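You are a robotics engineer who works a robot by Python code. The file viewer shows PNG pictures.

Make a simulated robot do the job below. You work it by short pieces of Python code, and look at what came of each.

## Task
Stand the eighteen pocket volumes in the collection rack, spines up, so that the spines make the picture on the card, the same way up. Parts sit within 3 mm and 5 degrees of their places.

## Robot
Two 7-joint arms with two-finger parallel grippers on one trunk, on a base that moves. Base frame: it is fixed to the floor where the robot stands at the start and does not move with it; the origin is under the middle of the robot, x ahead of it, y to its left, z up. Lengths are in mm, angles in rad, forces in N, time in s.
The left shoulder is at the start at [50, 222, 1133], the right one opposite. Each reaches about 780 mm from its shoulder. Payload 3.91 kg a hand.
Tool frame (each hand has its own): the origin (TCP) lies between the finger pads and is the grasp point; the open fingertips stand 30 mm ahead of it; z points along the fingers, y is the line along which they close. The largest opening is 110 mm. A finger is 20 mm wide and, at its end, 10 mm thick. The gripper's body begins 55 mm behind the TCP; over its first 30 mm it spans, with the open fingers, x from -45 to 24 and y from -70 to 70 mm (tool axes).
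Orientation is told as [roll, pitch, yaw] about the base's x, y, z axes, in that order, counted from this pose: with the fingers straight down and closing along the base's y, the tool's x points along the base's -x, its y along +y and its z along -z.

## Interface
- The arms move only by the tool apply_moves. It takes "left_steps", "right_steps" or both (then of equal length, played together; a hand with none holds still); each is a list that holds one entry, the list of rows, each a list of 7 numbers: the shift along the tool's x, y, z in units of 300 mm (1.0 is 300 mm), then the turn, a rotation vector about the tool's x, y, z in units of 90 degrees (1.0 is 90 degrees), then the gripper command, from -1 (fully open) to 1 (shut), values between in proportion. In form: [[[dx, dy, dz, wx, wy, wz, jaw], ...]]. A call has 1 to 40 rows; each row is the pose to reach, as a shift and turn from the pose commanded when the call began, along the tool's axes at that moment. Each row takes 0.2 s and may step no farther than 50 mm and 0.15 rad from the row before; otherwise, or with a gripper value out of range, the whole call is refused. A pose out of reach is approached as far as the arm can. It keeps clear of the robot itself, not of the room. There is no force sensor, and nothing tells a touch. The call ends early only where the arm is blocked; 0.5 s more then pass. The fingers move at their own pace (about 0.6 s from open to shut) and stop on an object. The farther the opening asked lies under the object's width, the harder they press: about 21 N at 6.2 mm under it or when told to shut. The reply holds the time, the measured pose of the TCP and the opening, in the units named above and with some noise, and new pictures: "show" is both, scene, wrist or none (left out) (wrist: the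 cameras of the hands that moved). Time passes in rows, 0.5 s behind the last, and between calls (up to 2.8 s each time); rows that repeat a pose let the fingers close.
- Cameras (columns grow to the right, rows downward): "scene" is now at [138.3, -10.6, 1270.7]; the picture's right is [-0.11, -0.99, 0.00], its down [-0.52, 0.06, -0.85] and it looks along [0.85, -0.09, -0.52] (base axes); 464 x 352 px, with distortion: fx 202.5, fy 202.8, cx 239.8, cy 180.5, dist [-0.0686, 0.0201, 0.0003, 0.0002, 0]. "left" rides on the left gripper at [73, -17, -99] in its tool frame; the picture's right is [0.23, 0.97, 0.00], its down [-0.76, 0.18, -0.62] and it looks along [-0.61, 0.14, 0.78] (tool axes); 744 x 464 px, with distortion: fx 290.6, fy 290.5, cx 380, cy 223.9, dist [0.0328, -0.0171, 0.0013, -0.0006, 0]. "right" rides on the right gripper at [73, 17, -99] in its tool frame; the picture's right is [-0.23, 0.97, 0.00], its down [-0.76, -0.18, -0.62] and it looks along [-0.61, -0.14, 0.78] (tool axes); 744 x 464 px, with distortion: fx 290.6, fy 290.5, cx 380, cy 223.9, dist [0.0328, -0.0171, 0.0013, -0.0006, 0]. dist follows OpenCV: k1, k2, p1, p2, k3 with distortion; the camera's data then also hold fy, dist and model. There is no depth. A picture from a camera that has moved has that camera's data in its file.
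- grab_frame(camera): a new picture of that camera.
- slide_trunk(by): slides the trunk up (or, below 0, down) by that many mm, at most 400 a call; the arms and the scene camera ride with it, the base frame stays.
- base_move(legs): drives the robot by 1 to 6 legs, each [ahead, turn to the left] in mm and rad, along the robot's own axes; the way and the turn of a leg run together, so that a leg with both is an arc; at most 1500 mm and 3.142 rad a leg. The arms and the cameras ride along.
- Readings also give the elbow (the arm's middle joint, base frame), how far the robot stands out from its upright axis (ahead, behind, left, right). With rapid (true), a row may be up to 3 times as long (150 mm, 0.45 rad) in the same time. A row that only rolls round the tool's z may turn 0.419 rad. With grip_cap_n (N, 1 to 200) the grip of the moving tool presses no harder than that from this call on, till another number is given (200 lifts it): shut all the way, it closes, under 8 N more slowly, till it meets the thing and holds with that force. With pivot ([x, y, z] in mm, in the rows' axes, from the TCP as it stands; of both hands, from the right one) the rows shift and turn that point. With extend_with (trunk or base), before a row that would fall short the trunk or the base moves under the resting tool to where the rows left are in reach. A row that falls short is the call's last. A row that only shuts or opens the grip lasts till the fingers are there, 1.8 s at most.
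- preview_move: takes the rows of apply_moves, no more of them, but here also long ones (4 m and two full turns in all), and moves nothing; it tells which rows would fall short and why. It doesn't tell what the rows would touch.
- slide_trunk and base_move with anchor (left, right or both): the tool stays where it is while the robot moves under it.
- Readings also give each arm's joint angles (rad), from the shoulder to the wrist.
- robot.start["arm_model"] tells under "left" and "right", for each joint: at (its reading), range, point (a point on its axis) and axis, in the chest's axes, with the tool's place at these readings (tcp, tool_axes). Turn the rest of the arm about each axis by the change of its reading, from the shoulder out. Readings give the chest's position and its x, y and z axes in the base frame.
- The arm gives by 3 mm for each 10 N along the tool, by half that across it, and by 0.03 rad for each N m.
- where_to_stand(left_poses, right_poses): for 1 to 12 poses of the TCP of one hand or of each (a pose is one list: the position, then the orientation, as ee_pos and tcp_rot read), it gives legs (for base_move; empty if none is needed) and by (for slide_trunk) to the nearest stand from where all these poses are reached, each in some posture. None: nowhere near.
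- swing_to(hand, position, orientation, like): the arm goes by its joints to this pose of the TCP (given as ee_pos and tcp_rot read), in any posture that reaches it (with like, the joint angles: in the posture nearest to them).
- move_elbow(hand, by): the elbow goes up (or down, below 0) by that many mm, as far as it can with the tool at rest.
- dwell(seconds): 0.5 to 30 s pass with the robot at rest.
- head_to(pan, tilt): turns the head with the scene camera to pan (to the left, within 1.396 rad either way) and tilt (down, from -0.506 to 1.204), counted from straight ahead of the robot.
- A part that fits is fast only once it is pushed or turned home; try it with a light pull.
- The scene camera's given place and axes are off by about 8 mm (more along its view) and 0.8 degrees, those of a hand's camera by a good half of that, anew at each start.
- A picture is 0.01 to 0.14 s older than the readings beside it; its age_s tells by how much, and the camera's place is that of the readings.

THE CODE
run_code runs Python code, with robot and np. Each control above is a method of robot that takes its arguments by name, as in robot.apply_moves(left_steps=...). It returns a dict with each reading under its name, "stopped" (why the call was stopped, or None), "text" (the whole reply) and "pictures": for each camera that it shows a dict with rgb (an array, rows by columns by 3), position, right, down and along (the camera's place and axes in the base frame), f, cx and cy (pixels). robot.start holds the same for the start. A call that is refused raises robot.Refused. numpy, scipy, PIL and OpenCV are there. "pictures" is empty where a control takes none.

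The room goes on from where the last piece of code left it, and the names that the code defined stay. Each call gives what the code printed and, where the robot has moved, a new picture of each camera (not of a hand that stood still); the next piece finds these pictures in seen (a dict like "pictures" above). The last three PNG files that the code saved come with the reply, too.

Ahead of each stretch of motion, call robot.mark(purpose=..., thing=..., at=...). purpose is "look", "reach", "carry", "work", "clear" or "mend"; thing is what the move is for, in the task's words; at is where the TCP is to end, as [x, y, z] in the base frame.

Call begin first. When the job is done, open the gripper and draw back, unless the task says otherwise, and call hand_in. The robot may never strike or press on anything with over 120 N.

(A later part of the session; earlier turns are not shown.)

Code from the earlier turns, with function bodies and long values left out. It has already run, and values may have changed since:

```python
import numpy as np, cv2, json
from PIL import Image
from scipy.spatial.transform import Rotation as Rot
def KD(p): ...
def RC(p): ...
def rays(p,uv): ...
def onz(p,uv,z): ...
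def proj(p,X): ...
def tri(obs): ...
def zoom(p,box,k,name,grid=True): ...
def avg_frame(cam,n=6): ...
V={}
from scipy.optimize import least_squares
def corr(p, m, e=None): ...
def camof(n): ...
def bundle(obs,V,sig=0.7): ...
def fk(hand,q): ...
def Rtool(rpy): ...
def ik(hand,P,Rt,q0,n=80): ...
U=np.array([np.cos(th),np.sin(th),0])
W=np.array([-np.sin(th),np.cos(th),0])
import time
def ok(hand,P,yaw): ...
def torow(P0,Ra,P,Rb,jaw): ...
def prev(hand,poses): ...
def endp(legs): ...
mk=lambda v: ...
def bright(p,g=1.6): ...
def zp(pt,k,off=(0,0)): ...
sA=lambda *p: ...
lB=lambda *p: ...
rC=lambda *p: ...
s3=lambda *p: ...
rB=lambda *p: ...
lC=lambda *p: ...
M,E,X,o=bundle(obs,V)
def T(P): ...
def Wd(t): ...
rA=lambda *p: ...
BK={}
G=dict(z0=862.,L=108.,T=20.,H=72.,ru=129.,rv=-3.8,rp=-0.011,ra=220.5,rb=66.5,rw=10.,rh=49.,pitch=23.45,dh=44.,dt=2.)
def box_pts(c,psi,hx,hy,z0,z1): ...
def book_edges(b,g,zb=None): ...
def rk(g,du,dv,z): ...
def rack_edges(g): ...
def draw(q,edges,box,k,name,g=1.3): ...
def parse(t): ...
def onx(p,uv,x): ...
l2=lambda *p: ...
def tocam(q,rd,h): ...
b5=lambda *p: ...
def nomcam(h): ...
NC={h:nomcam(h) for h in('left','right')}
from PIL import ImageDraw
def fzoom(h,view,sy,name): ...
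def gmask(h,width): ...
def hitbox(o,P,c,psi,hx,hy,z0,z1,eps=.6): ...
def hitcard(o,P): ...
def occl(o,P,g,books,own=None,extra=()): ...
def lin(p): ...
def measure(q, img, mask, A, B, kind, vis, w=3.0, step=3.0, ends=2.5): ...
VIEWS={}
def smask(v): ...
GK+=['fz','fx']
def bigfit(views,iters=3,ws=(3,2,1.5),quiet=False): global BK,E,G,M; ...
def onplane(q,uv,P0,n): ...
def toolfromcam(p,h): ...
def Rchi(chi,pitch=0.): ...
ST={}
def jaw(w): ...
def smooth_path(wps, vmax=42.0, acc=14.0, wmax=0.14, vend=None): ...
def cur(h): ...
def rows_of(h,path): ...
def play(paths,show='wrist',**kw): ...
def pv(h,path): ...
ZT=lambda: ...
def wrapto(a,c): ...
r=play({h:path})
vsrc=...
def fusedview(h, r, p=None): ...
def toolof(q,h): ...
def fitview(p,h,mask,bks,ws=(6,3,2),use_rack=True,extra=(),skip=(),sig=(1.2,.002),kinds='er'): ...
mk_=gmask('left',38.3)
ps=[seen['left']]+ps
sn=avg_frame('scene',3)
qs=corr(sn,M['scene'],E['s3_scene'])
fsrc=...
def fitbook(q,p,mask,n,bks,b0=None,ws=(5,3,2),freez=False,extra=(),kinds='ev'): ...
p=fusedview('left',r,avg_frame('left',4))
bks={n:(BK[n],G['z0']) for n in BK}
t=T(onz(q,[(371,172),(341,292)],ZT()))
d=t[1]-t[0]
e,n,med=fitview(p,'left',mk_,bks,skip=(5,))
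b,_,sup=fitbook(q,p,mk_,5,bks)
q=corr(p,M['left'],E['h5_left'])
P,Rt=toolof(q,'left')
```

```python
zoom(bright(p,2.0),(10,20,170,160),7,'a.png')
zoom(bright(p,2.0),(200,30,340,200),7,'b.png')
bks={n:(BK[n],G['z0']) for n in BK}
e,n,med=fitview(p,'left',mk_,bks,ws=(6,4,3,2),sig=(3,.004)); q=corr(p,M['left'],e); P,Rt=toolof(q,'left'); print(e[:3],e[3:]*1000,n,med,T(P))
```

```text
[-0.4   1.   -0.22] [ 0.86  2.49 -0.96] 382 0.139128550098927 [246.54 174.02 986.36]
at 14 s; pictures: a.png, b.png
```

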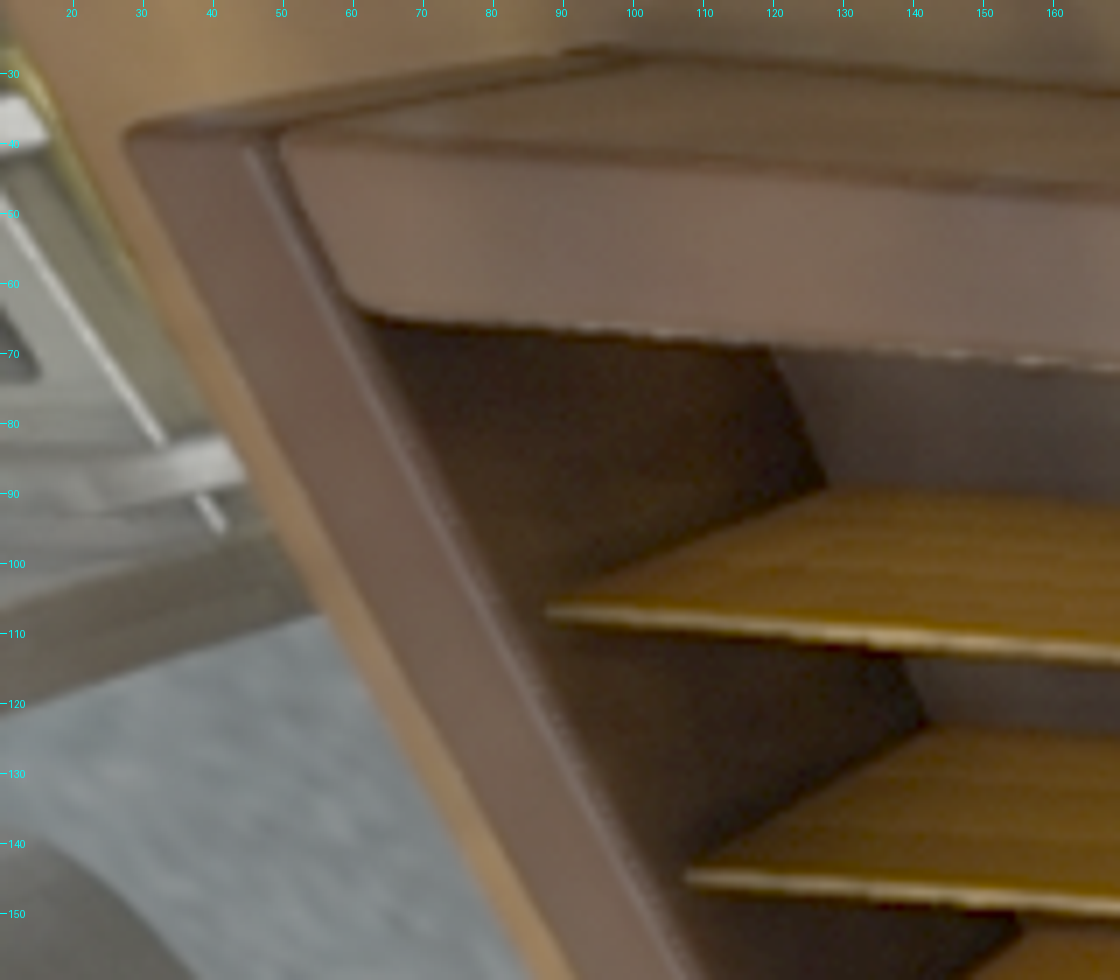

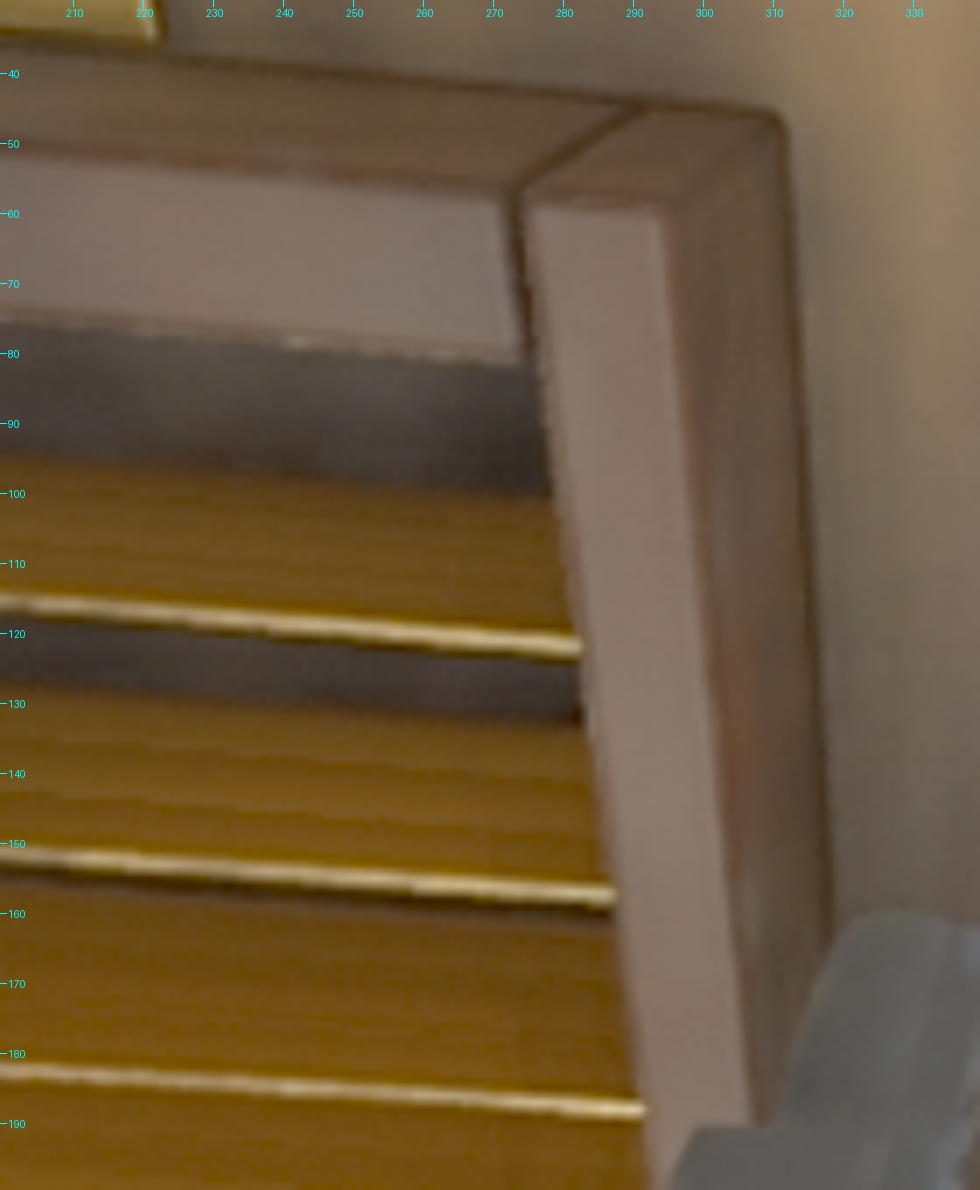

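```python
def Rk(t):
    t=np.array(t,float); c,s_=np.cos(G['rp']),np.sin(G['rp']); d=t-[G['ru'],G['rv'],0]
    return np.stack([c*d[...,0]+s_*d[...,1],-s_*d[...,0]+c*d[...,1],d[...,2]],-1)
nv=-np.sin(G['rp'])*U+np.cos(G['rp'])*W
for i,pts in((8,[(127.5,89.3),(87.3,106.5),(205,95),(277,100),(205,115.5),(280,121.7)]),(7,[(142,123),(107,144.5),(205,127.5),(282,132.8),(205,152),(285,157.3)])):
    print(Rk(T(onplane(q,pts,Wd(rk(G,0,i*G['pitch'],0)),nv))))
print(Rk(T(onz(q,[(70,66),(150,71.5),(205,75.5),(270,81.3),(50,40),(58,61),(272.5,58),(275.5,79),(278,100),(290,185),(100,140),(65,76)],G['z0']+G['rh']-.5))))
```

```text
[[-56.36 187.01 867.85]
 [-55.15 187.01 904.81]
 [ -6.17 187.01 866.58]
 [ 41.92 187.01 864.12]
 [ 11.01 187.01 904.93]
 [ 54.63 187.01 905.19]]
[[-57.   163.63 867.05]
 [-55.22 163.63 904.82]
 [-13.   163.63 866.49]
 [ 42.52 163.63 865.16]
 [  4.57 163.63 905.65]
 [ 54.56 163.63 904.96]]
[[-51.04 209.18 907.34]
 [ -9.79 209.4  907.34]
 [ 18.7  209.74 907.34]
 [ 52.98 209.71 907.34]
 [-54.89 221.13 907.34]
 [-56.15 211.3  907.34]
 [ 56.1  221.15 907.34]
 [ 56.14 211.12 907.34]
 [ 55.91 200.19 907.34]
 [ 56.09 144.16 907.34]
 [-55.7  167.62 907.34]
 [-56.49 203.91 907.34]]
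at 14 s; pictures: none, as the robot has not moved
```

```python
G['ib']=56.3; G['ia']=209.7; G['zf']=867.
def rack_edges(g):
    a,b,ia,ib,z=g['ra'],g['rb'],g['ia'],g['ib'],g['z0']+g['rh']; Es=[]
    for s_ in(1,-1):
        Es+=[(rk(g,s_*ib,-ia,z),rk(g,s_*ib,ia,z),'e'),(rk(g,-ib,s_*ia,z),rk(g,ib,s_*ia,z),'e'),(rk(g,s_*b,-a,z),rk(g,s_*b,a,z),'e'),(rk(g,-b,s_*a,z),rk(g,b,s_*a,z),'e')]
    for i in range(17):
        v=(8-i)*g['pitch']; Es.append((rk(g,-ib+3,v,g['z0']+g['dh']),rk(g,ib-3,v,g['z0']+g['dh']),'r'))
    return Es
GK=[k for k in GK if k!='rw']+['ia','ib']
off=T(P)-ST['left']['P']; print(off)
h='left'; b=BK[5]; tg=np.array([b[0],b[1],ZT()+12])-off; chi=b[2]
path=smooth_path([cur(h)+[0],[tg[0],tg[1],tg[2]+30,chi,0,38,25],[*tg,chi,0,38,0]],vend=(15,10))
path=np.r_[path,[path[-1]],[[*tg,chi,0,12]],[[*tg,chi,0,12]]]
robot.mark(purpose='reach',thing='pocket volume 5 (white tower and maroon house)',at=list(Wd(tg)))
r=play({h:path})
zoom(bright(r['pictures']['left'],1.8),(220,0,540,320),3,'a.png')
```

```text
[ 0.32  1.1  -2.12]
left t 16.2 rows 9 at [234.4 115.1 947.5] chi -99.6 err [ 1.1  2.7 -0.1] [ 1. -3.  1.] w 20.4 elbow [ 127.  381. 1182.] q [ 1.54  0.31 -1.72  1.7   1.52 -1.42 -0.48]
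at 16 s; pictures: scene, left, a.png
```

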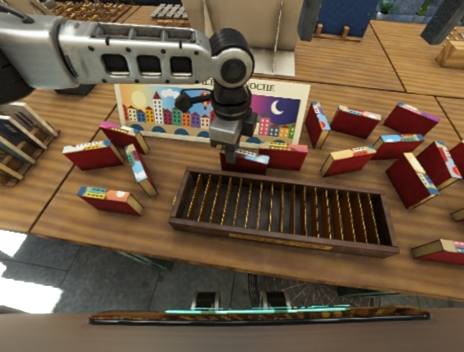

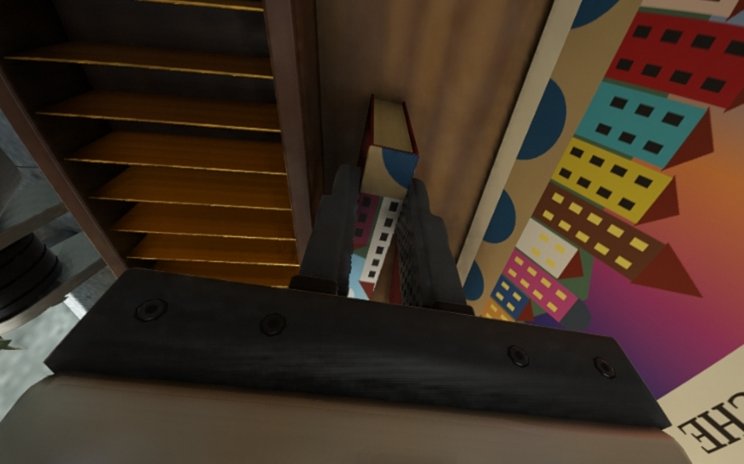

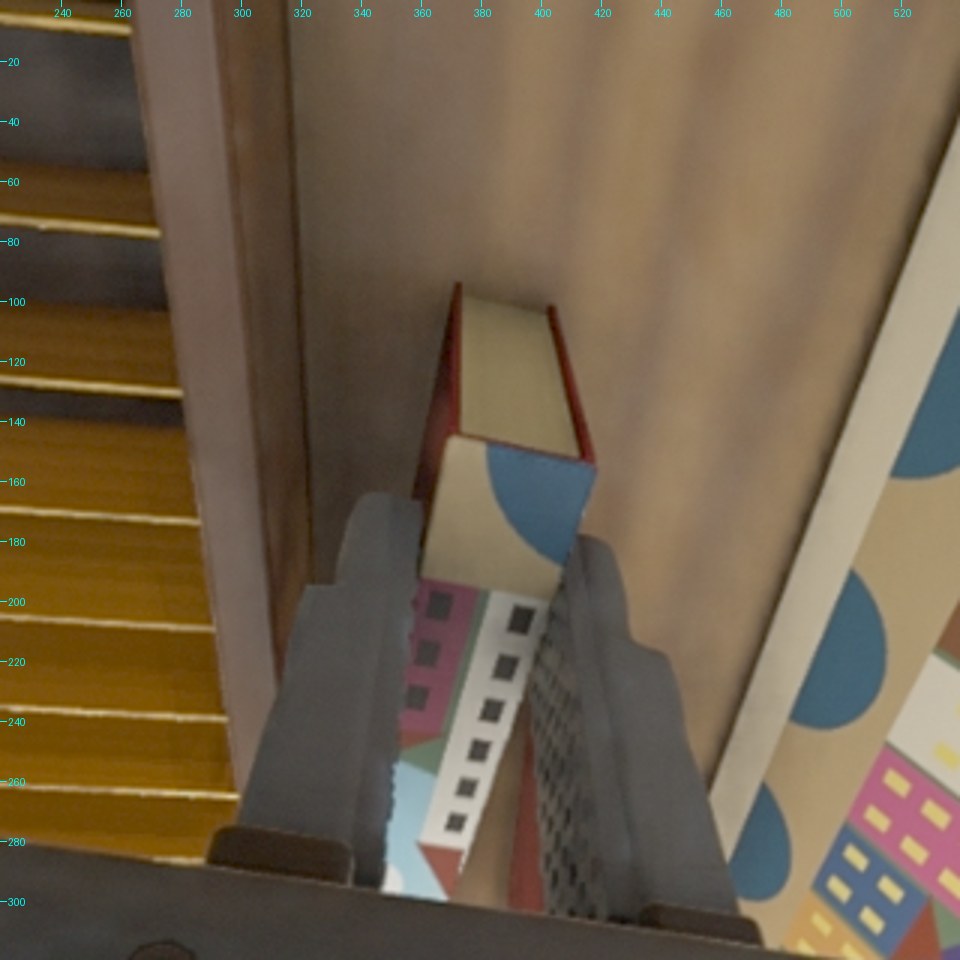

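```python
p=fusedview('left',r,avg_frame('left',3)); mk_=gmask('left',20.4)
bks={n:(BK[n],G['z0']) for n in BK}
bks[5]=(BK[5]+np.r_[31*np.cos(BK[5][2]),31*np.sin(BK[5][2]),0],G['z0'])
e,n,med=fitview(p,'left',mk_,bks,skip=(5,)); q=corr(p,M['left'],e); P,Rt=toolof(q,'left'); print(e[:3],e[3:]*1000,n,med,T(P))
b,_,sup=fitbook(q,p,mk_,5,bks,ws=(8,5,3,2)); print(b,np.degrees(b[2]),sup)
BK[5]=b; bks[5]=(b,G['z0'])
draw(q,rack_edges(G)+[x for n in (5,13) for x in book_edges(BK[n],G)],(0,0,480,330),3,'a.png',1.6)
sn=avg_frame('scene',3); qs=corr(sn,M['scene'],E['s3_scene'])
draw(qs,[x for n in BK for x in book_edges(BK[n],G)[:4]],(170,110,370,210),6,'b.png',1.2)
```

```text
[-0.12  0.73  0.56] [ 0.05  0.83 -1.59] 339 0.1151500306656124 [235.55 117.23 947.64]
[230.32  83.56  -1.74] -99.48174515235218 {2: (1, -0.2), 3: (14, -0.09)}
at 16 s; pictures: a.png, b.png
```

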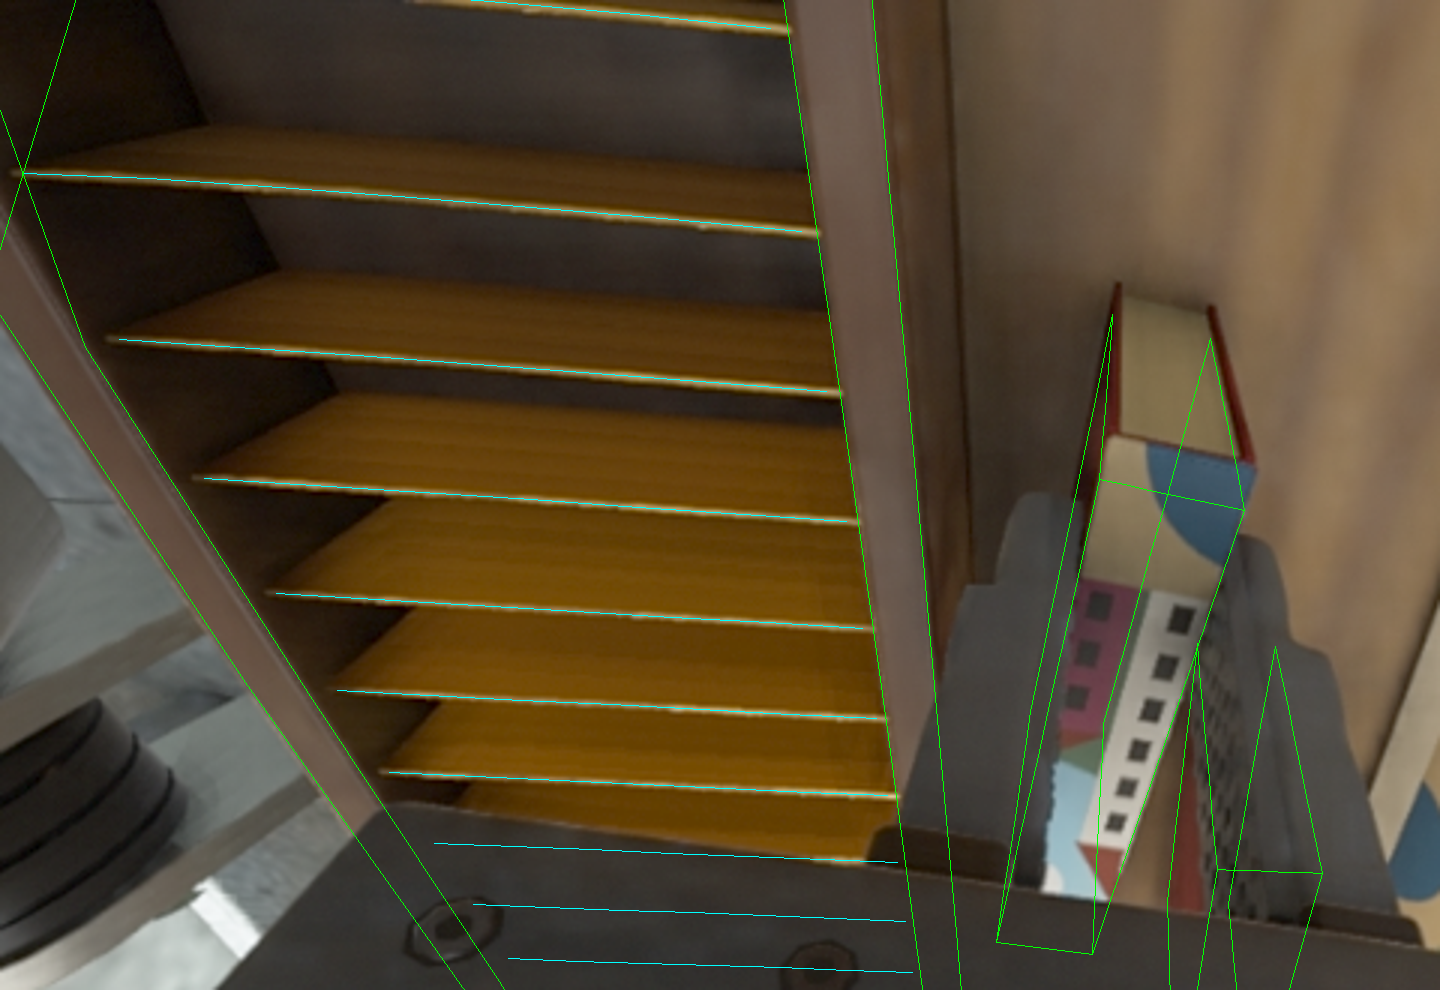

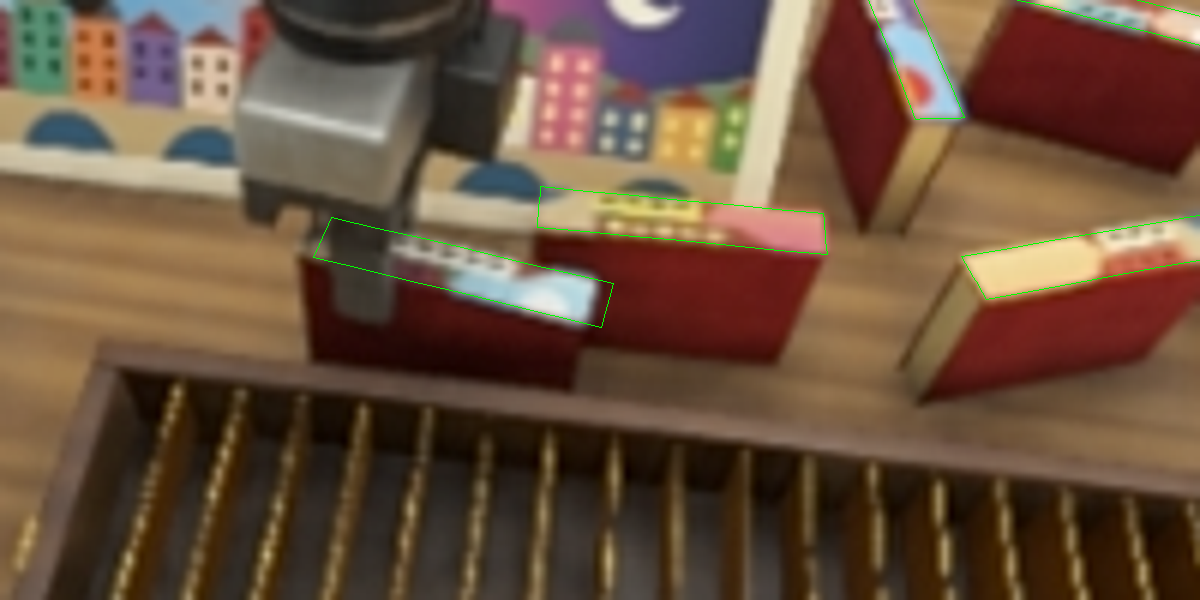

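```python
t=T(onz(q,[(393,149)],ZT()))[0]; b0=np.r_[t[:2]+G['L']/2*np.array([np.cos(b[2]),np.sin(b[2])]),b[2]]
b,_,sup=fitbook(q,p,mk_,5,bks,b0=b0,ws=(3,2)); print(b0,b,np.degrees(b[2]),sup); BK[5]=b
V['g5_left']=p; E['g5_left']=e; VIEWS['g5_left']=dict(books=[k for k in range(1,19) if k!=5],mask=mk_); VIEWS['h5_left']['books']=[k for k in range(1,19) if k!=5]
off=T(P)-ST['left']['P']; print(off)
h='left'; tg=np.array([b[0],b[1],ZT()+12])-off; chi=ST[h]['chi']
c0=cur(h); c0[5]=32
path=np.r_[[c0],smooth_path([c0+[0],[*tg,chi,0,32,0]],vmax=14)]
path=np.r_[path,[path[-1]],[[*tg,chi,0,12]],[[*tg,chi,0,12]]]
robot.mark(purpose='mend',thing='pocket volume 5 (it slid as I came down; grip it at its middle)',at=list(Wd(tg)))
r=play({h:path})
```

```text
[230.67  90.47  -1.74] [231.52  90.82  -1.74] -99.45393076408956 {1: (3, -0.25), 2: (16, 0.0), 3: (18, -0.04)}
[1.15 2.17 0.17]
left t 18.3 rows 7 at [230.4  88.6 945.2] chi -99.6 err [ 1.  -0.3 -0.1] [ 1. -3.  3.] w 20.5 elbow [ 135.  359. 1178.] q [ 1.53  0.23 -1.71  1.67  1.51 -1.43 -0.43]
at 18 s; pictures: scene, left
```

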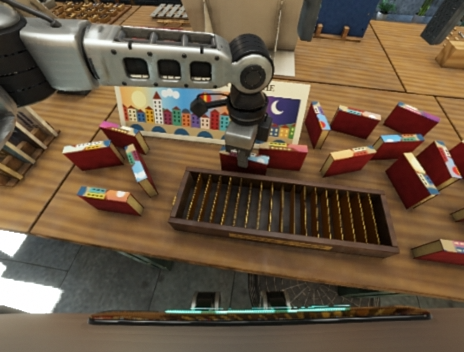

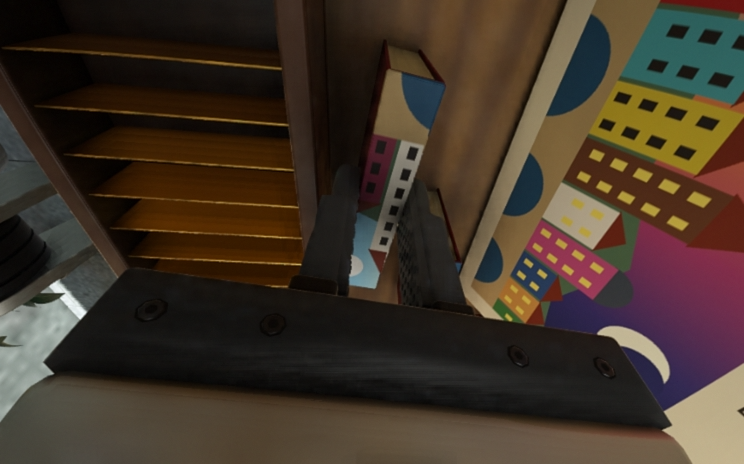

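```python
hsrc=r'''
HB=dict(rx=1.5,rz=1.5)
def held_pts(x,pts): return Rot.from_rotvec(x[3:6]).apply(pts)+x[:3]
def held_edges(h):
    L,T_,H=G['L']/2,G['T']/2,G['H']; sg=-1 if h=='left' else 1
    return np.array([[(L,-T_+1,0),(L,T_-1,0)],[(-L,-T_+1,0),(-L,T_-1,0)],[(L,-T_,0),(-L,-T_,0)],[(L,T_,0),(-L,T_,0)],
      [(L-HB['rx'],-T_+2,H-HB['rz']),(L-HB['rx'],T_-2,H-HB['rz'])],[(L,sg*T_,H),(-L,sg*T_,H)],[(L,-sg*T_,0),(L,-sg*T_,H)]],float)
def fingerhit(width):
    def f(o,P):
        oc=np.zeros(len(P),bool)
        for sy in(1,-1):
            oc|=hitbox(o,P,(0,sy*(width/2+5.5)),0,10.5,5.5,-60,29.5,-.8)|hitbox(o,P,(0,sy*(width/2+8.5)),0,11,8.5,-60,4,-.8)
        return oc|hitbox(o,P,(0,0),0,24,60,-110,-55,-.8)
    return f
def fitheld(p,h,bz,ws=(7,4,2),x0=None,use=(0,1,2,3,4,5,6),sig=(6,1,1.,.01,.02,.01)):
    q=corr(NC[h],M[h]); img=lin(p); xp=np.array([0,0,bz,0,0,0.]); x=xp.copy() if x0 is None else np.array(x0); Es=held_edges(h); fh=fingerhit(20.5); SC=np.array([1,1,1,.01,.01,.01])
    WT=[1,1,1,1,1,.5,.5]
    for w in ws:
        Ms=[]
        for j in use:
            A,B=held_pts(x,Es[j]); m=measure(q,img,None,A,B,'e',lambda P:~fh(q['position'],P),w if j<5 else min(w,2),2 if j in(0,1,4) else 4)
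            if m is not None: Ms.append((j,m,Es[j][0]+m[0][:,None]*(Es[j][1]-Es[j][0])))
        res=lambda x:[((proj(q,held_pts(x,pt))-m[1])*m[2]).sum(1) for j,m,pt in Ms]
        c=max(.6,w/4); ww=np.concatenate([m[3]*WT[j] for j,m,_ in Ms])
        def f(y):
            d=np.concatenate(res(y*SC)); return np.r_[np.sign(d)*np.sqrt(np.log1p((d/c)**2))*c*ww/1.2,(y*SC-xp)/sig]
        x=least_squares(f,x/SC).x*SC
    return x,{j:(int((np.abs(d)<1.5).sum()),round(float(np.median(d)),1)) for (j,_,_),d in zip(Ms,res(x))}
def drawheld(p,h,x,name,box=(290,10,480,310),k=4,q=None,edges=()):
    qn=corr(NC[h],M[h]); im=Image.fromarray(bright(p,1.7)).crop(box).resize((int((box[2]-box[0])*k),int((box[3]-box[1])*k)),Image.BICUBIC); d=ImageDraw.Draw(im)
    for e in held_edges(h):
        uv=(proj(qn,held_pts(x,e[0]+np.linspace(0,1,6)[:,None]*(e[1]-e[0])))+.5-box[:2])*k; d.line([tuple(a) for a in uv],fill='yellow')
    for A,B,t in edges:
        Pw=Wd(A+np.linspace(0,1,25)[:,None]*(B-A)); c=(Pw-q['position'])@RC(q).T; ok_=(c[:,2]>20)&(np.hypot(c[:,0],c[:,1])<1.8*c[:,2])
        if ok_.sum()>1: d.line([tuple(a) for a in (proj(q,Pw[ok_])+.5-box[:2])*k],fill='lime' if t!='r' else 'cyan')
    im.save(name)
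'''
exec(hsrc)
p=fusedview('left',r,avg_frame('left',3)); mk_=gmask('left',20.5); bks={n:(BK[n],G['z0']) for n in BK}
e,n,med=fitview(p,'left',mk_,bks,skip=(5,)); q=corr(p,M['left'],e); P,Rt=toolof(q,'left'); print(e[:3],e[3:]*1000,n,med,T(P),Rot.from_matrix(Rt@Rchi(ST['left']['chi']).T).as_rotvec()*1000)
V['g5b_left']=p; E['g5b_left']=e; VIEWS['g5b_left']=dict(books=[k for k in range(1,19) if k not in(5,13)],mask=mk_)
x,sup=fitheld(p,'left',P[2]-ZT(),use=(0,1,2,3,5,6)); print(x[:3],x[3:]*1000,sup)
print('table-up in tool',Rt.T@[0,0,-1]*1000)
drawheld(p,'left',x,'a.png'); zoom(bright(p,1.9),(360,25,460,125),9,'b.png')
```

```text
[-0.26  0.67  0.2 ] [ 0.54  0.95 -0.56] 327 0.11710800804781894 [230.36  89.54 944.33] [ 1.97 -3.72  4.78]
[ 0.96  0.3  11.21] [  2.59 -10.35   5.13] {0: (18, 0.0), 2: (16, 0.1), 3: (29, -0.0), 5: (2, -1.0), 6: (9, 0.6)}
table-up in tool [ -3.06  -2.88 999.99]
at 18 s; pictures: a.png, b.png
```

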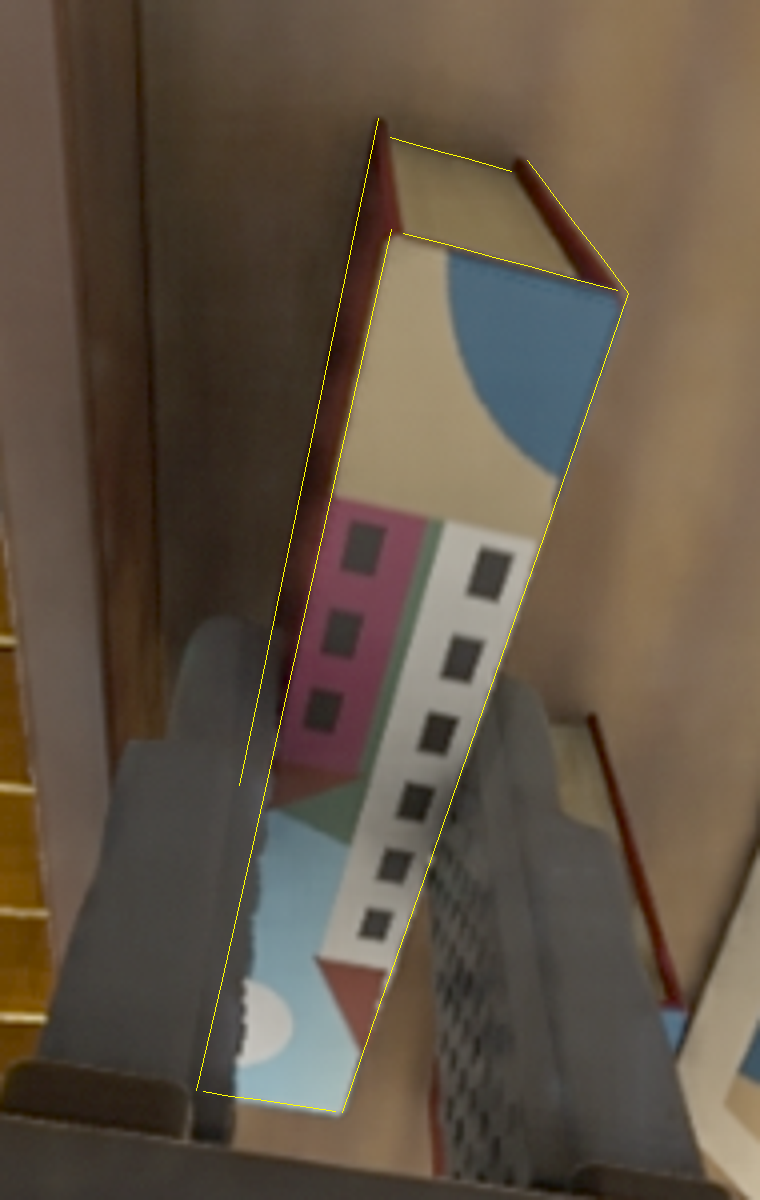

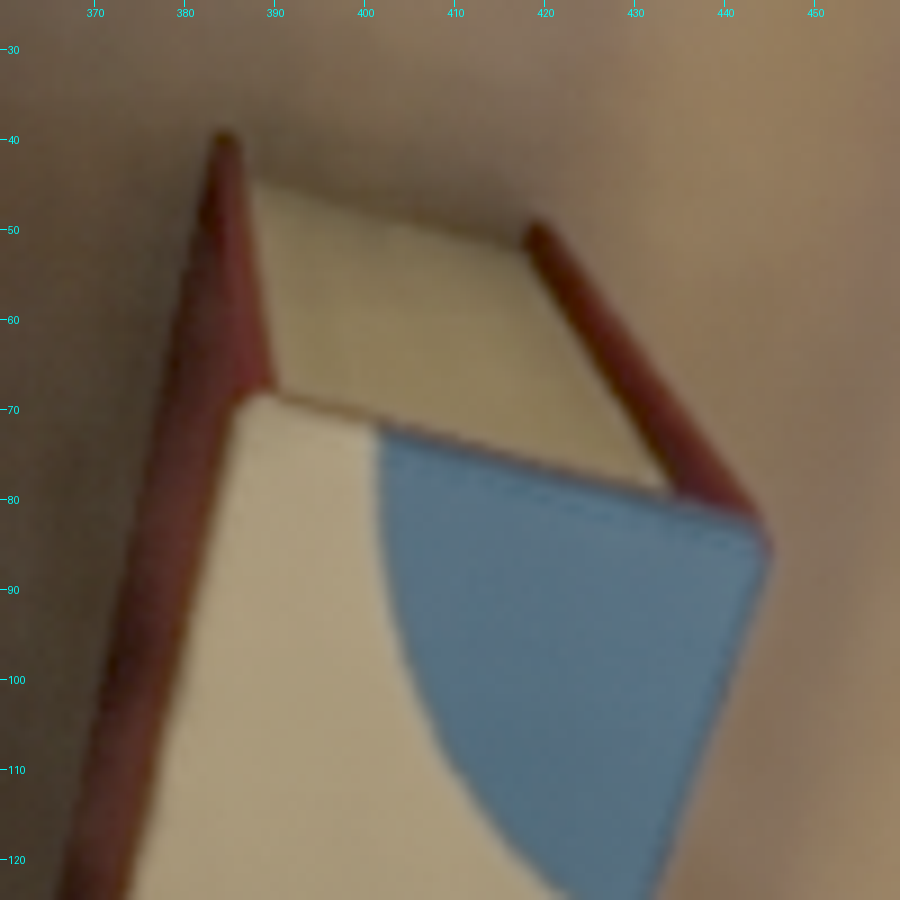

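```python
def fingerhit(width):
    def f(o,P):
        oc=np.zeros(len(P),bool)
        for sy in(1,-1):
            oc|=hitbox(o,P,(0,sy*(width/2+5.5)),0,10.5,5.5,-60,29.5,-.8)|hitbox(o,P,(0,sy*(width/2+8.5)),0,11,8.5,-60,4,-.8)
        return oc|hitbox(o,P,(0,0),0,19,60,-110,-58,0)
    return f
x5,sup=fitheld(p,'left',P[2]-ZT()); print(x5[:3],x5[3:]*1000,sup)
def slot(n): return rk(G,0,(9.5-n)*G['pitch'],0)[:2]
sl=slot(5); c=cur('left'); zc=1052; zh=915+G['H']+x5[2]
pl=smooth_path([c+[0],[c[0],c[1],zc,c[3],0,12,25],[sl[0]+.5,sl[1],zc,G['rp'],0,12,30],[sl[0]+.5,sl[1],zh,G['rp'],0,12,0]])
b=BK[1]; chi=b[2]-np.pi
pr=smooth_path([cur('right')+[0],[b[0],b[1],1085,chi,0,40,60],[b[0],b[1],ZT()+55,chi,0,38,0]])
print(len(pl),len(pr),pv('right',pr))
n=max(len(pl),len(pr)); pad=lambda p_:np.r_[p_,np.repeat(p_[-1:],n-len(p_),0)]
print(robot.preview_move(left_steps=[rows_of('left',pad(pl))],right_steps=[rows_of('right',pad(pr))])['text'])
```

```text
[ 0.93  0.28 11.1 ] [  0.94 -15.07   6.  ] {0: (18, 0.0), 1: (9, 0.0), 2: (16, 0.1), 3: (29, -0.0), 4: (13, -0.0), 5: (2, -1.3), 6: (9, 0.2)}
21 15 every row is in reach
every row is in reach
at 18 s; pictures: scene
```

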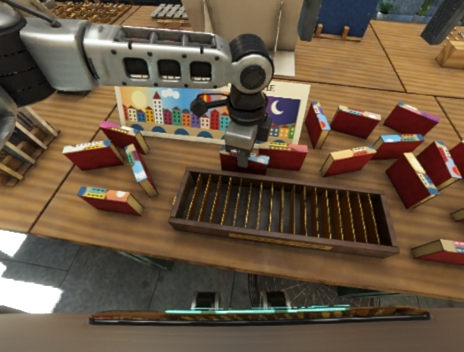

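```python
HB['rx']=2.1
x5,sup=fitheld(p,'left',P[2]-ZT()); print(x5[:3],x5[3:]*1000,sup)
robot.mark(purpose='carry',thing='pocket volume 5 to slot 5 of the collection rack',at=list(Wd([*sl,G['zf']+G['H']+11])))
r=play({'left':pl,'right':pr})
TABLE=set(range(1,19))-{5}; RACK={}
def world_books():
    d={n:(BK[n],G['z0']) for n in TABLE}; d.update({n:(RACK[n],G['zf']) for n in RACK}); return d
def heldmask(h,x):
    m=gmask(h,20.5); qn=corr(NC[h],M[h]); L,T_,H=G['L']/2+1,G['T']/2+1,G['H']
    pts=held_pts(x,np.array([(a,b_,c_) for a in(L,-L) for b_ in(T_,-T_) for c_ in(0,H)]))
    m2=np.zeros_like(m); cv2.fillConvexPoly(m2,cv2.convexHull(proj(qn,pts).astype(np.int32)),1)
    return m|cv2.dilate(m2,np.ones((7,7),np.uint8))
def assess(h,n,r,bz,name='a.png',navg=3):
    p=fusedview(h,r,avg_frame(h,navg) if navg else None); x,sup=fitheld(p,h,bz); mk=heldmask(h,x); bks=world_books()
    e,cnt,med=fitview(p,h,mk,bks,skip=tuple(bks),ws=(6,4,2.5,2),sig=(1.2,.002)); q=corr(p,M[h],e); P,Rt=toolof(q,h)
    L=G['L']/2; pts=held_pts(x,np.array([(L,0,G['H']),(-L,0,G['H']),(0,0,G['H']),(0,0,0)])); w=Rk(T(pts@Rt.T+P))-[0,(9.5-n)*G['pitch'],0]
    d=w[0]-w[1]; yaw=np.arctan(d[1]/d[0]); tilt=(w[3]-w[2])[:2]/G['H']
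    print(' held',x[:3],(x[3:]*1000).round(0),sup); print(' view',e[:3],(e[3:]*1000).round(1),cnt,round(med,2),'tcp',T(P))
    print(' bottom centre',w[2],'yaw mrad',round(yaw*1000,1),'tilt mrad',(tilt*1000).round(0))
    if name: drawheld(p,h,x,name,(200,0,600,320),3,q,rack_edges(G))
    return dict(p=p,q=q,e=e,x=x,sup=sup,mk=mk,bot=w[2],yaw=yaw,tilt=tilt,P=T(P),cnt=cnt,med=med)
A5=assess('left',5,r,11.1)
```

```text
[ 1.04  0.21 10.77] [ 3.16 -9.43  5.65] {0: (18, 0.0), 1: (9, -0.1), 2: (16, 0.2), 3: (29, -0.1), 4: (13, 0.2), 5: (2, -0.8), 6: (9, 0.7)}
left t 22.8 rows 21 at [ 131.2  103.3 1000.6] chi -0.7 err [0.1 1.7 1.3] [ 2.  3. -2.] w 20.5 elbow [ 122.  392. 1229.] q [ 1.71  0.35 -1.7   2.11  1.64 -1.44  1.59]
right t 22.8 rows 21 at [ 271.7 -158.1  988.3] chi -70.1 err [ 1.5 -0.2  0.7] [ 4.  1. -0.] w 38.3 elbow [ 110. -395. 1216.] q [ 1.74  1.04 -1.83  1.96 -1.53  1.44 -0.88]
 held [ 1.07 -0.07 10.53] [ 3. -7.  7.] {0: (22, 0.0), 1: (8, -0.0), 2: (16, -0.1), 3: (30, 0.1), 4: (13, -0.0), 5: (26, -0.1), 6: (6, 0.4)}
 view [-0.19  0.05 -1.42] [ 4.2 -3.   0.9] 610 0.22 tcp [130.69 105.11 999.53]
 bottom centre [ -1.02   1.22 914.52] yaw mrad -10.1 tilt mrad [-2.  7.]
at 23 s; pictures: scene, right, left, a.png
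```

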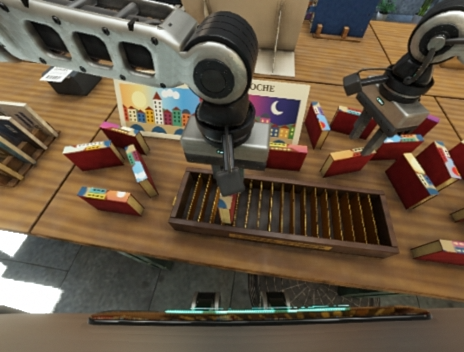

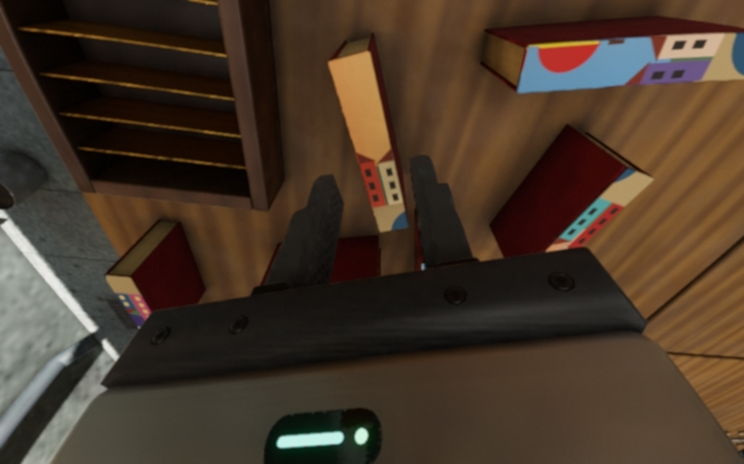

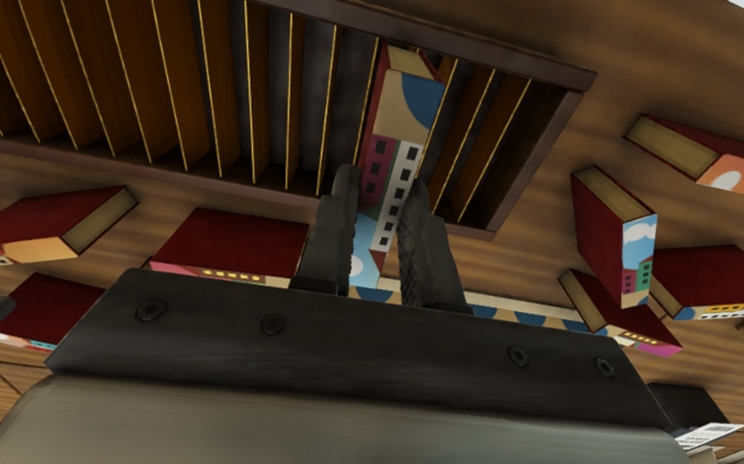

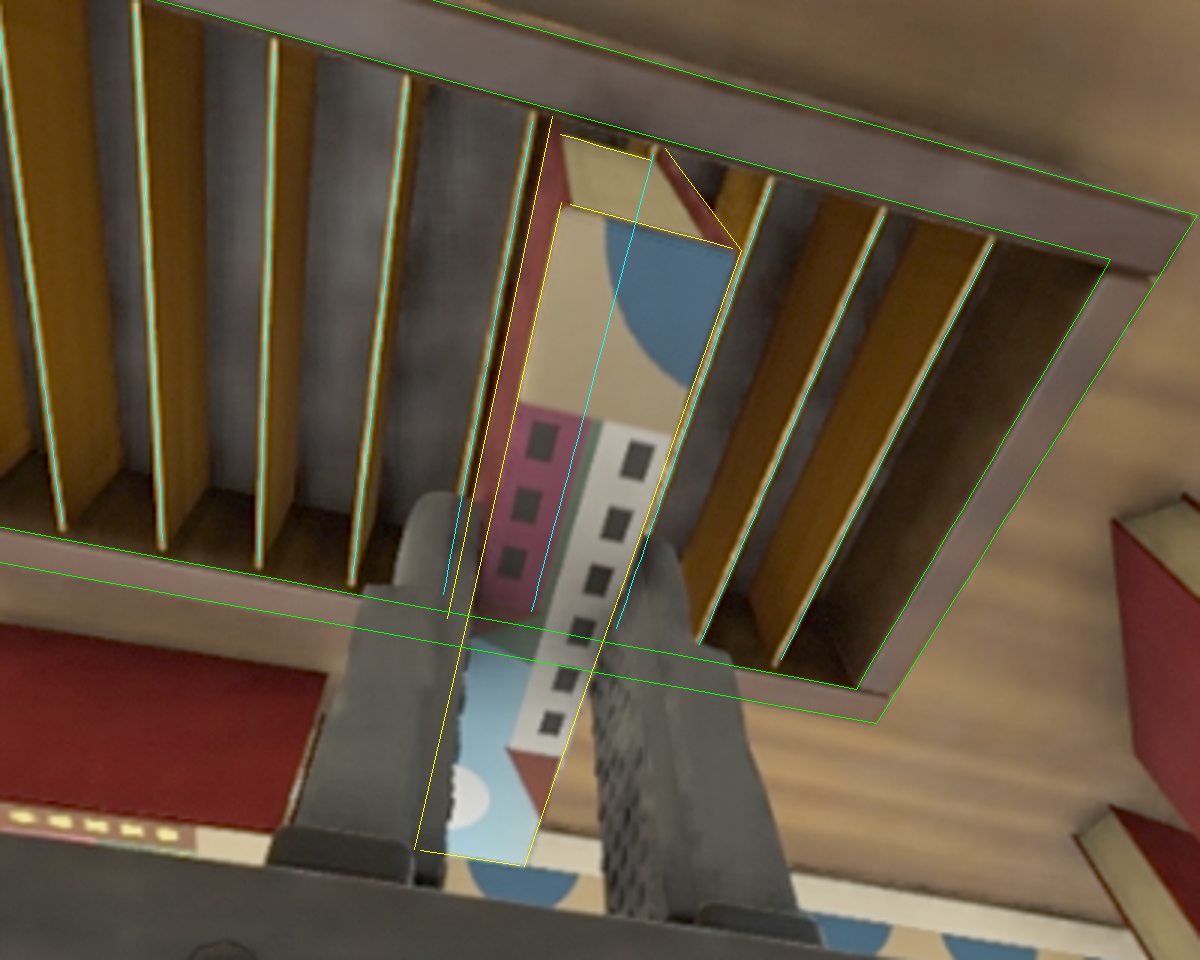

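```python
V['i5_left']=A5['p']; E['i5_left']=A5['e']; VIEWS['i5_left']=dict(books=sorted(TABLE),mask=A5['mk'])
p=fusedview('right',r,avg_frame('right',3)); mk_=gmask('right',38.3)
e,cnt,med=fitview(p,'right',mk_,world_books()); print(e[:3],e[3:]*1000,cnt,med)
V['h1_right']=p; E['h1_right']=e; VIEWS['h1_right']=dict(books=sorted(TABLE),mask=mk_)
# split long rack edges so that close views can use them
_measure=measure
def measure(q,img,mask,A,B,kind,vis,w=3.,step=3.,ends=2.5):
    if np.linalg.norm(A-B)<200: return _measure(q,img,mask,A,B,kind,vis,w,step,ends)
    out=[]
    for k in range(5):
        m=_measure(q,img,mask,A+(B-A)*k/5,A+(B-A)*(k+1)/5,kind,vis,w,step,ends)
        if m is not None: out.append(((m[0]+k)/5,)+m[1:])
    return tuple(np.concatenate(z) for z in zip(*out)) if out else None
use=[v for v in E if v[:2] not in('s0','s1')]+['s0_left','s0_right']
t0=time.time(); o=bigfit(use,3,(3,2.5,1.5)); print(time.time()-t0)
A5=assess('left',5,r,10.8)
q=corr(V['h1_right'],M['right'],E['h1_right']); draw(q,rack_edges(G)+[x for n in (1,9,11,2,16) for x in book_edges(BK[n],G)],(0,0,744,330),2,'b.png',1.6)
```

```text
[-0.93  0.69 -1.24] [ 1.15  0.53 -0.9 ] 556 0.18865947550265688
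0 414.8 10027
1 387.1 10147
2 320.4 9937
scene [-6.42  2.93  4.1 ] [ 0.95 -0.63 -0.39] sd [0.71 1.12 1.46] [0.09 0.07 0.08]
left [ 1.04 -3.27  2.08] [0.04 0.16 0.08] sd [0.27 0.99 1.27] [0.04 0.06 0.07]
right [ 3.92  0.43 -4.81] [0.2  0.38 0.34] sd [0.27 1.   1.28] [0.06 0.06 0.07]
{'z0': 858.86, 'L': 109.72, 'T': 20.71, 'H': 74.54, 'ru': 129.61, 'rv': -2.36, 'rp': -0.0116, 'ra': 221.67, 'rb': 66.93, 'rw': 9.78, 'rh': 49.83, 'pitch': 23.42, 'dh': 45.78, 'dt': 2.0, 'fz': 28.18, 'fx': 9.53, 'ib': 57.0, 'ia': 210.73, 'zf': 867.0}
sd {'z0': 1.65, 'L': 0.19, 'T': 0.05, 'H': 0.32, 'ru': 0.3, 'rv': 0.28, 'rp': 0.14, 'ra': 0.26, 'rb': 0.09, 'rh': 0.35, 'pitch': 0.03, 'dh': 0.37, 'fz': 1.55, 'fx': 0.2, 'ia': 0.24, 'ib': 0.08}
s2_left [ 0.22  0.47 -0.66] [-0.02  0.18  0.43]
s2_right [0.42 0.64 0.19] [-0.06  0.73  1.23]
s2_scene [0.05 0.09 0.02] [-0.02 -0.12  0.12]
s3_scene [-0.07  0.03 -0.07] [ 0.07 -0.12  0.05]
s3_left [ 0.35 -0.37  0.16] [-0.1   0.41  0.31]
s3_right [-0.5  -1.48  0.62] [ 0.7  -0.5  -0.76]
h5_left [-0.08  0.75 -0.23] [-0.23  0.6  -0.01]
g5_left [0.19 0.4  0.41] [-0.39 -0.98 -0.25]
g5b_left [-0.04  0.26  0.22] [-0.81 -0.9   0.71]
i5_left [-0.89 -0.8  -0.64] [-0.5  -0.7  -1.04]
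h1_right [-0.33  0.05 -0.45] [-0.51 -0.66 -0.58]
s0_left [0.37 0.04 0.22] [-0.61  0.72  0.28]
s0_right [ 0.34 -0.08  0.21] [-0.02  0.6   0.37]
56.176167726516724
 held [ 1.04 -0.08 10.7 ] [ 5. -7.  8.] {0: (23, 0.0), 1: (8, 0.1), 2: (16, -0.1), 3: (30, 0.1), 4: (13, -0.0), 5: (26, -0.2), 6: (7, 0.4)}
 view [-0.76 -0.67 -0.69] [-0.  -1.1 -0.5] 617 0.1 tcp [ 130.34  104.85 1000.42]
 bottom centre [ -1.35   1.45 915.18] yaw mrad -9.1 tilt mrad [-3.  4.]
at 23 s; pictures: a.png, b.png
```

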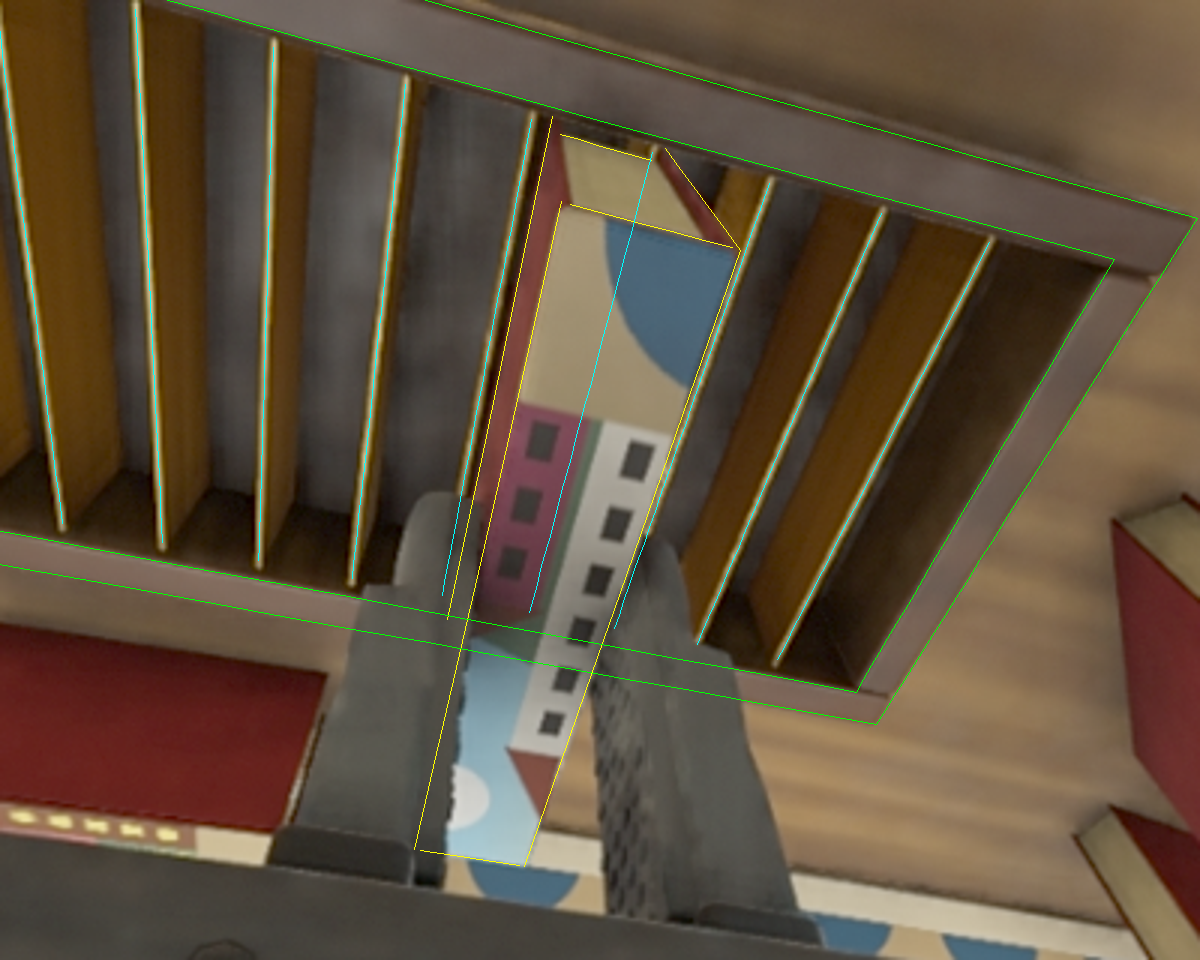

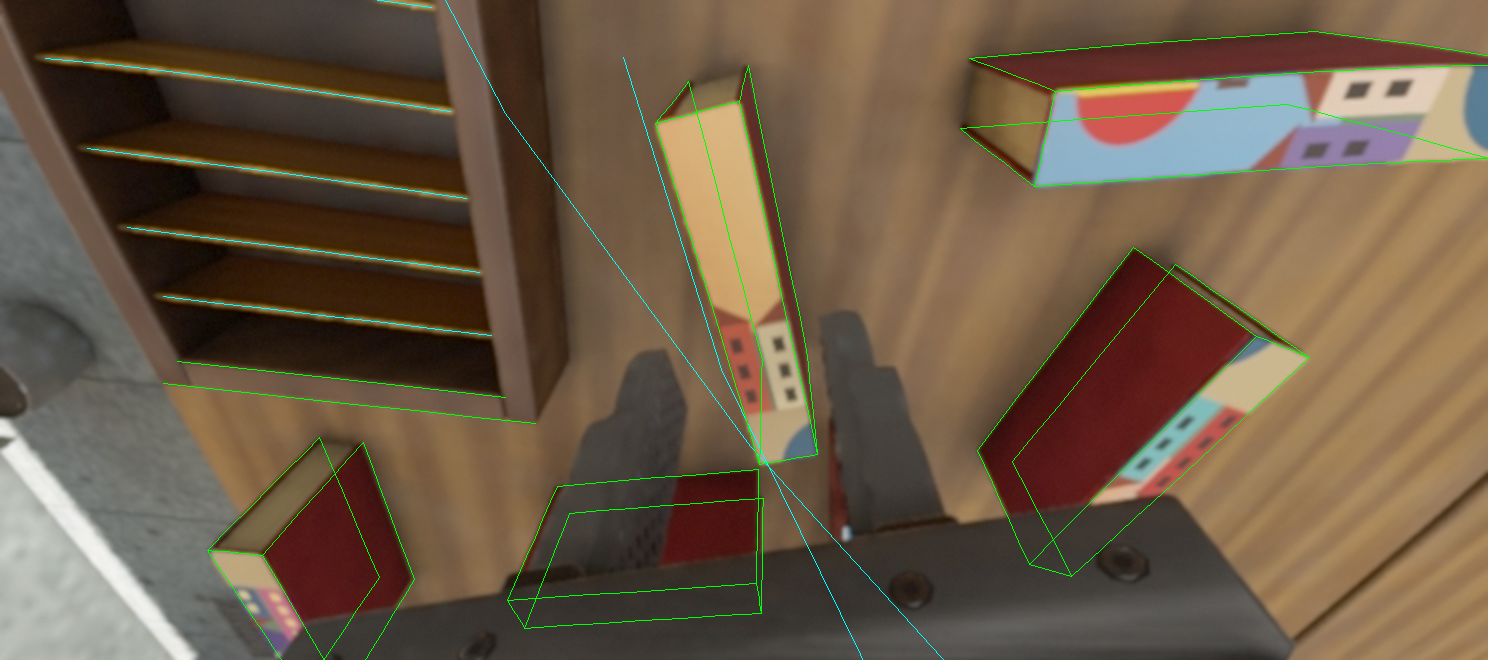

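```python
def corrected(h,A):
    c=np.array(cur(h)); cs,sn=np.cos(G['rp']),np.sin(G['rp']); d=-A['bot'][:2]
    c[0]+=cs*d[0]-sn*d[1]; c[1]+=sn*d[0]+cs*d[1]; c[3]-=A['yaw']; return c
h='left'; c=corrected(h,A5); c1=c.copy(); c1[2]-=3; c2=c.copy(); c2[2]-=A5['bot'][2]-909.5
r=play({h:np.array([c1,c2])})
A5=assess('left',5,r,10.8)
```

```text
left t 23.5 rows 2 at [132.6 101.8 994.9] chi -0.1 err [-1.5  1.8  0.3] [ 2.  2. -0.] w 20.5 elbow [ 119.  388. 1229.] q [ 1.7   0.34 -1.71  2.1   1.62 -1.43  1.6 ]
 held [ 1.16 -0.24  9.92] [ 6. -8.  8.] {0: (22, 0.0), 1: (0, -1.8), 2: (16, 0.2), 3: (31, -0.1), 4: (13, 0.1), 5: (25, -0.1), 6: (8, 0.4)}
 view [ 0.66 -0.93 -0.24] [ 0.7 -0.7  0.2] 621 0.1 tcp [131.12 102.65 994.89]
 bottom centre [ -0.53  -0.93 910.43] yaw mrad -0.8 tilt mrad [-5.  5.]
at 24 s; pictures: scene, left, a.png
```

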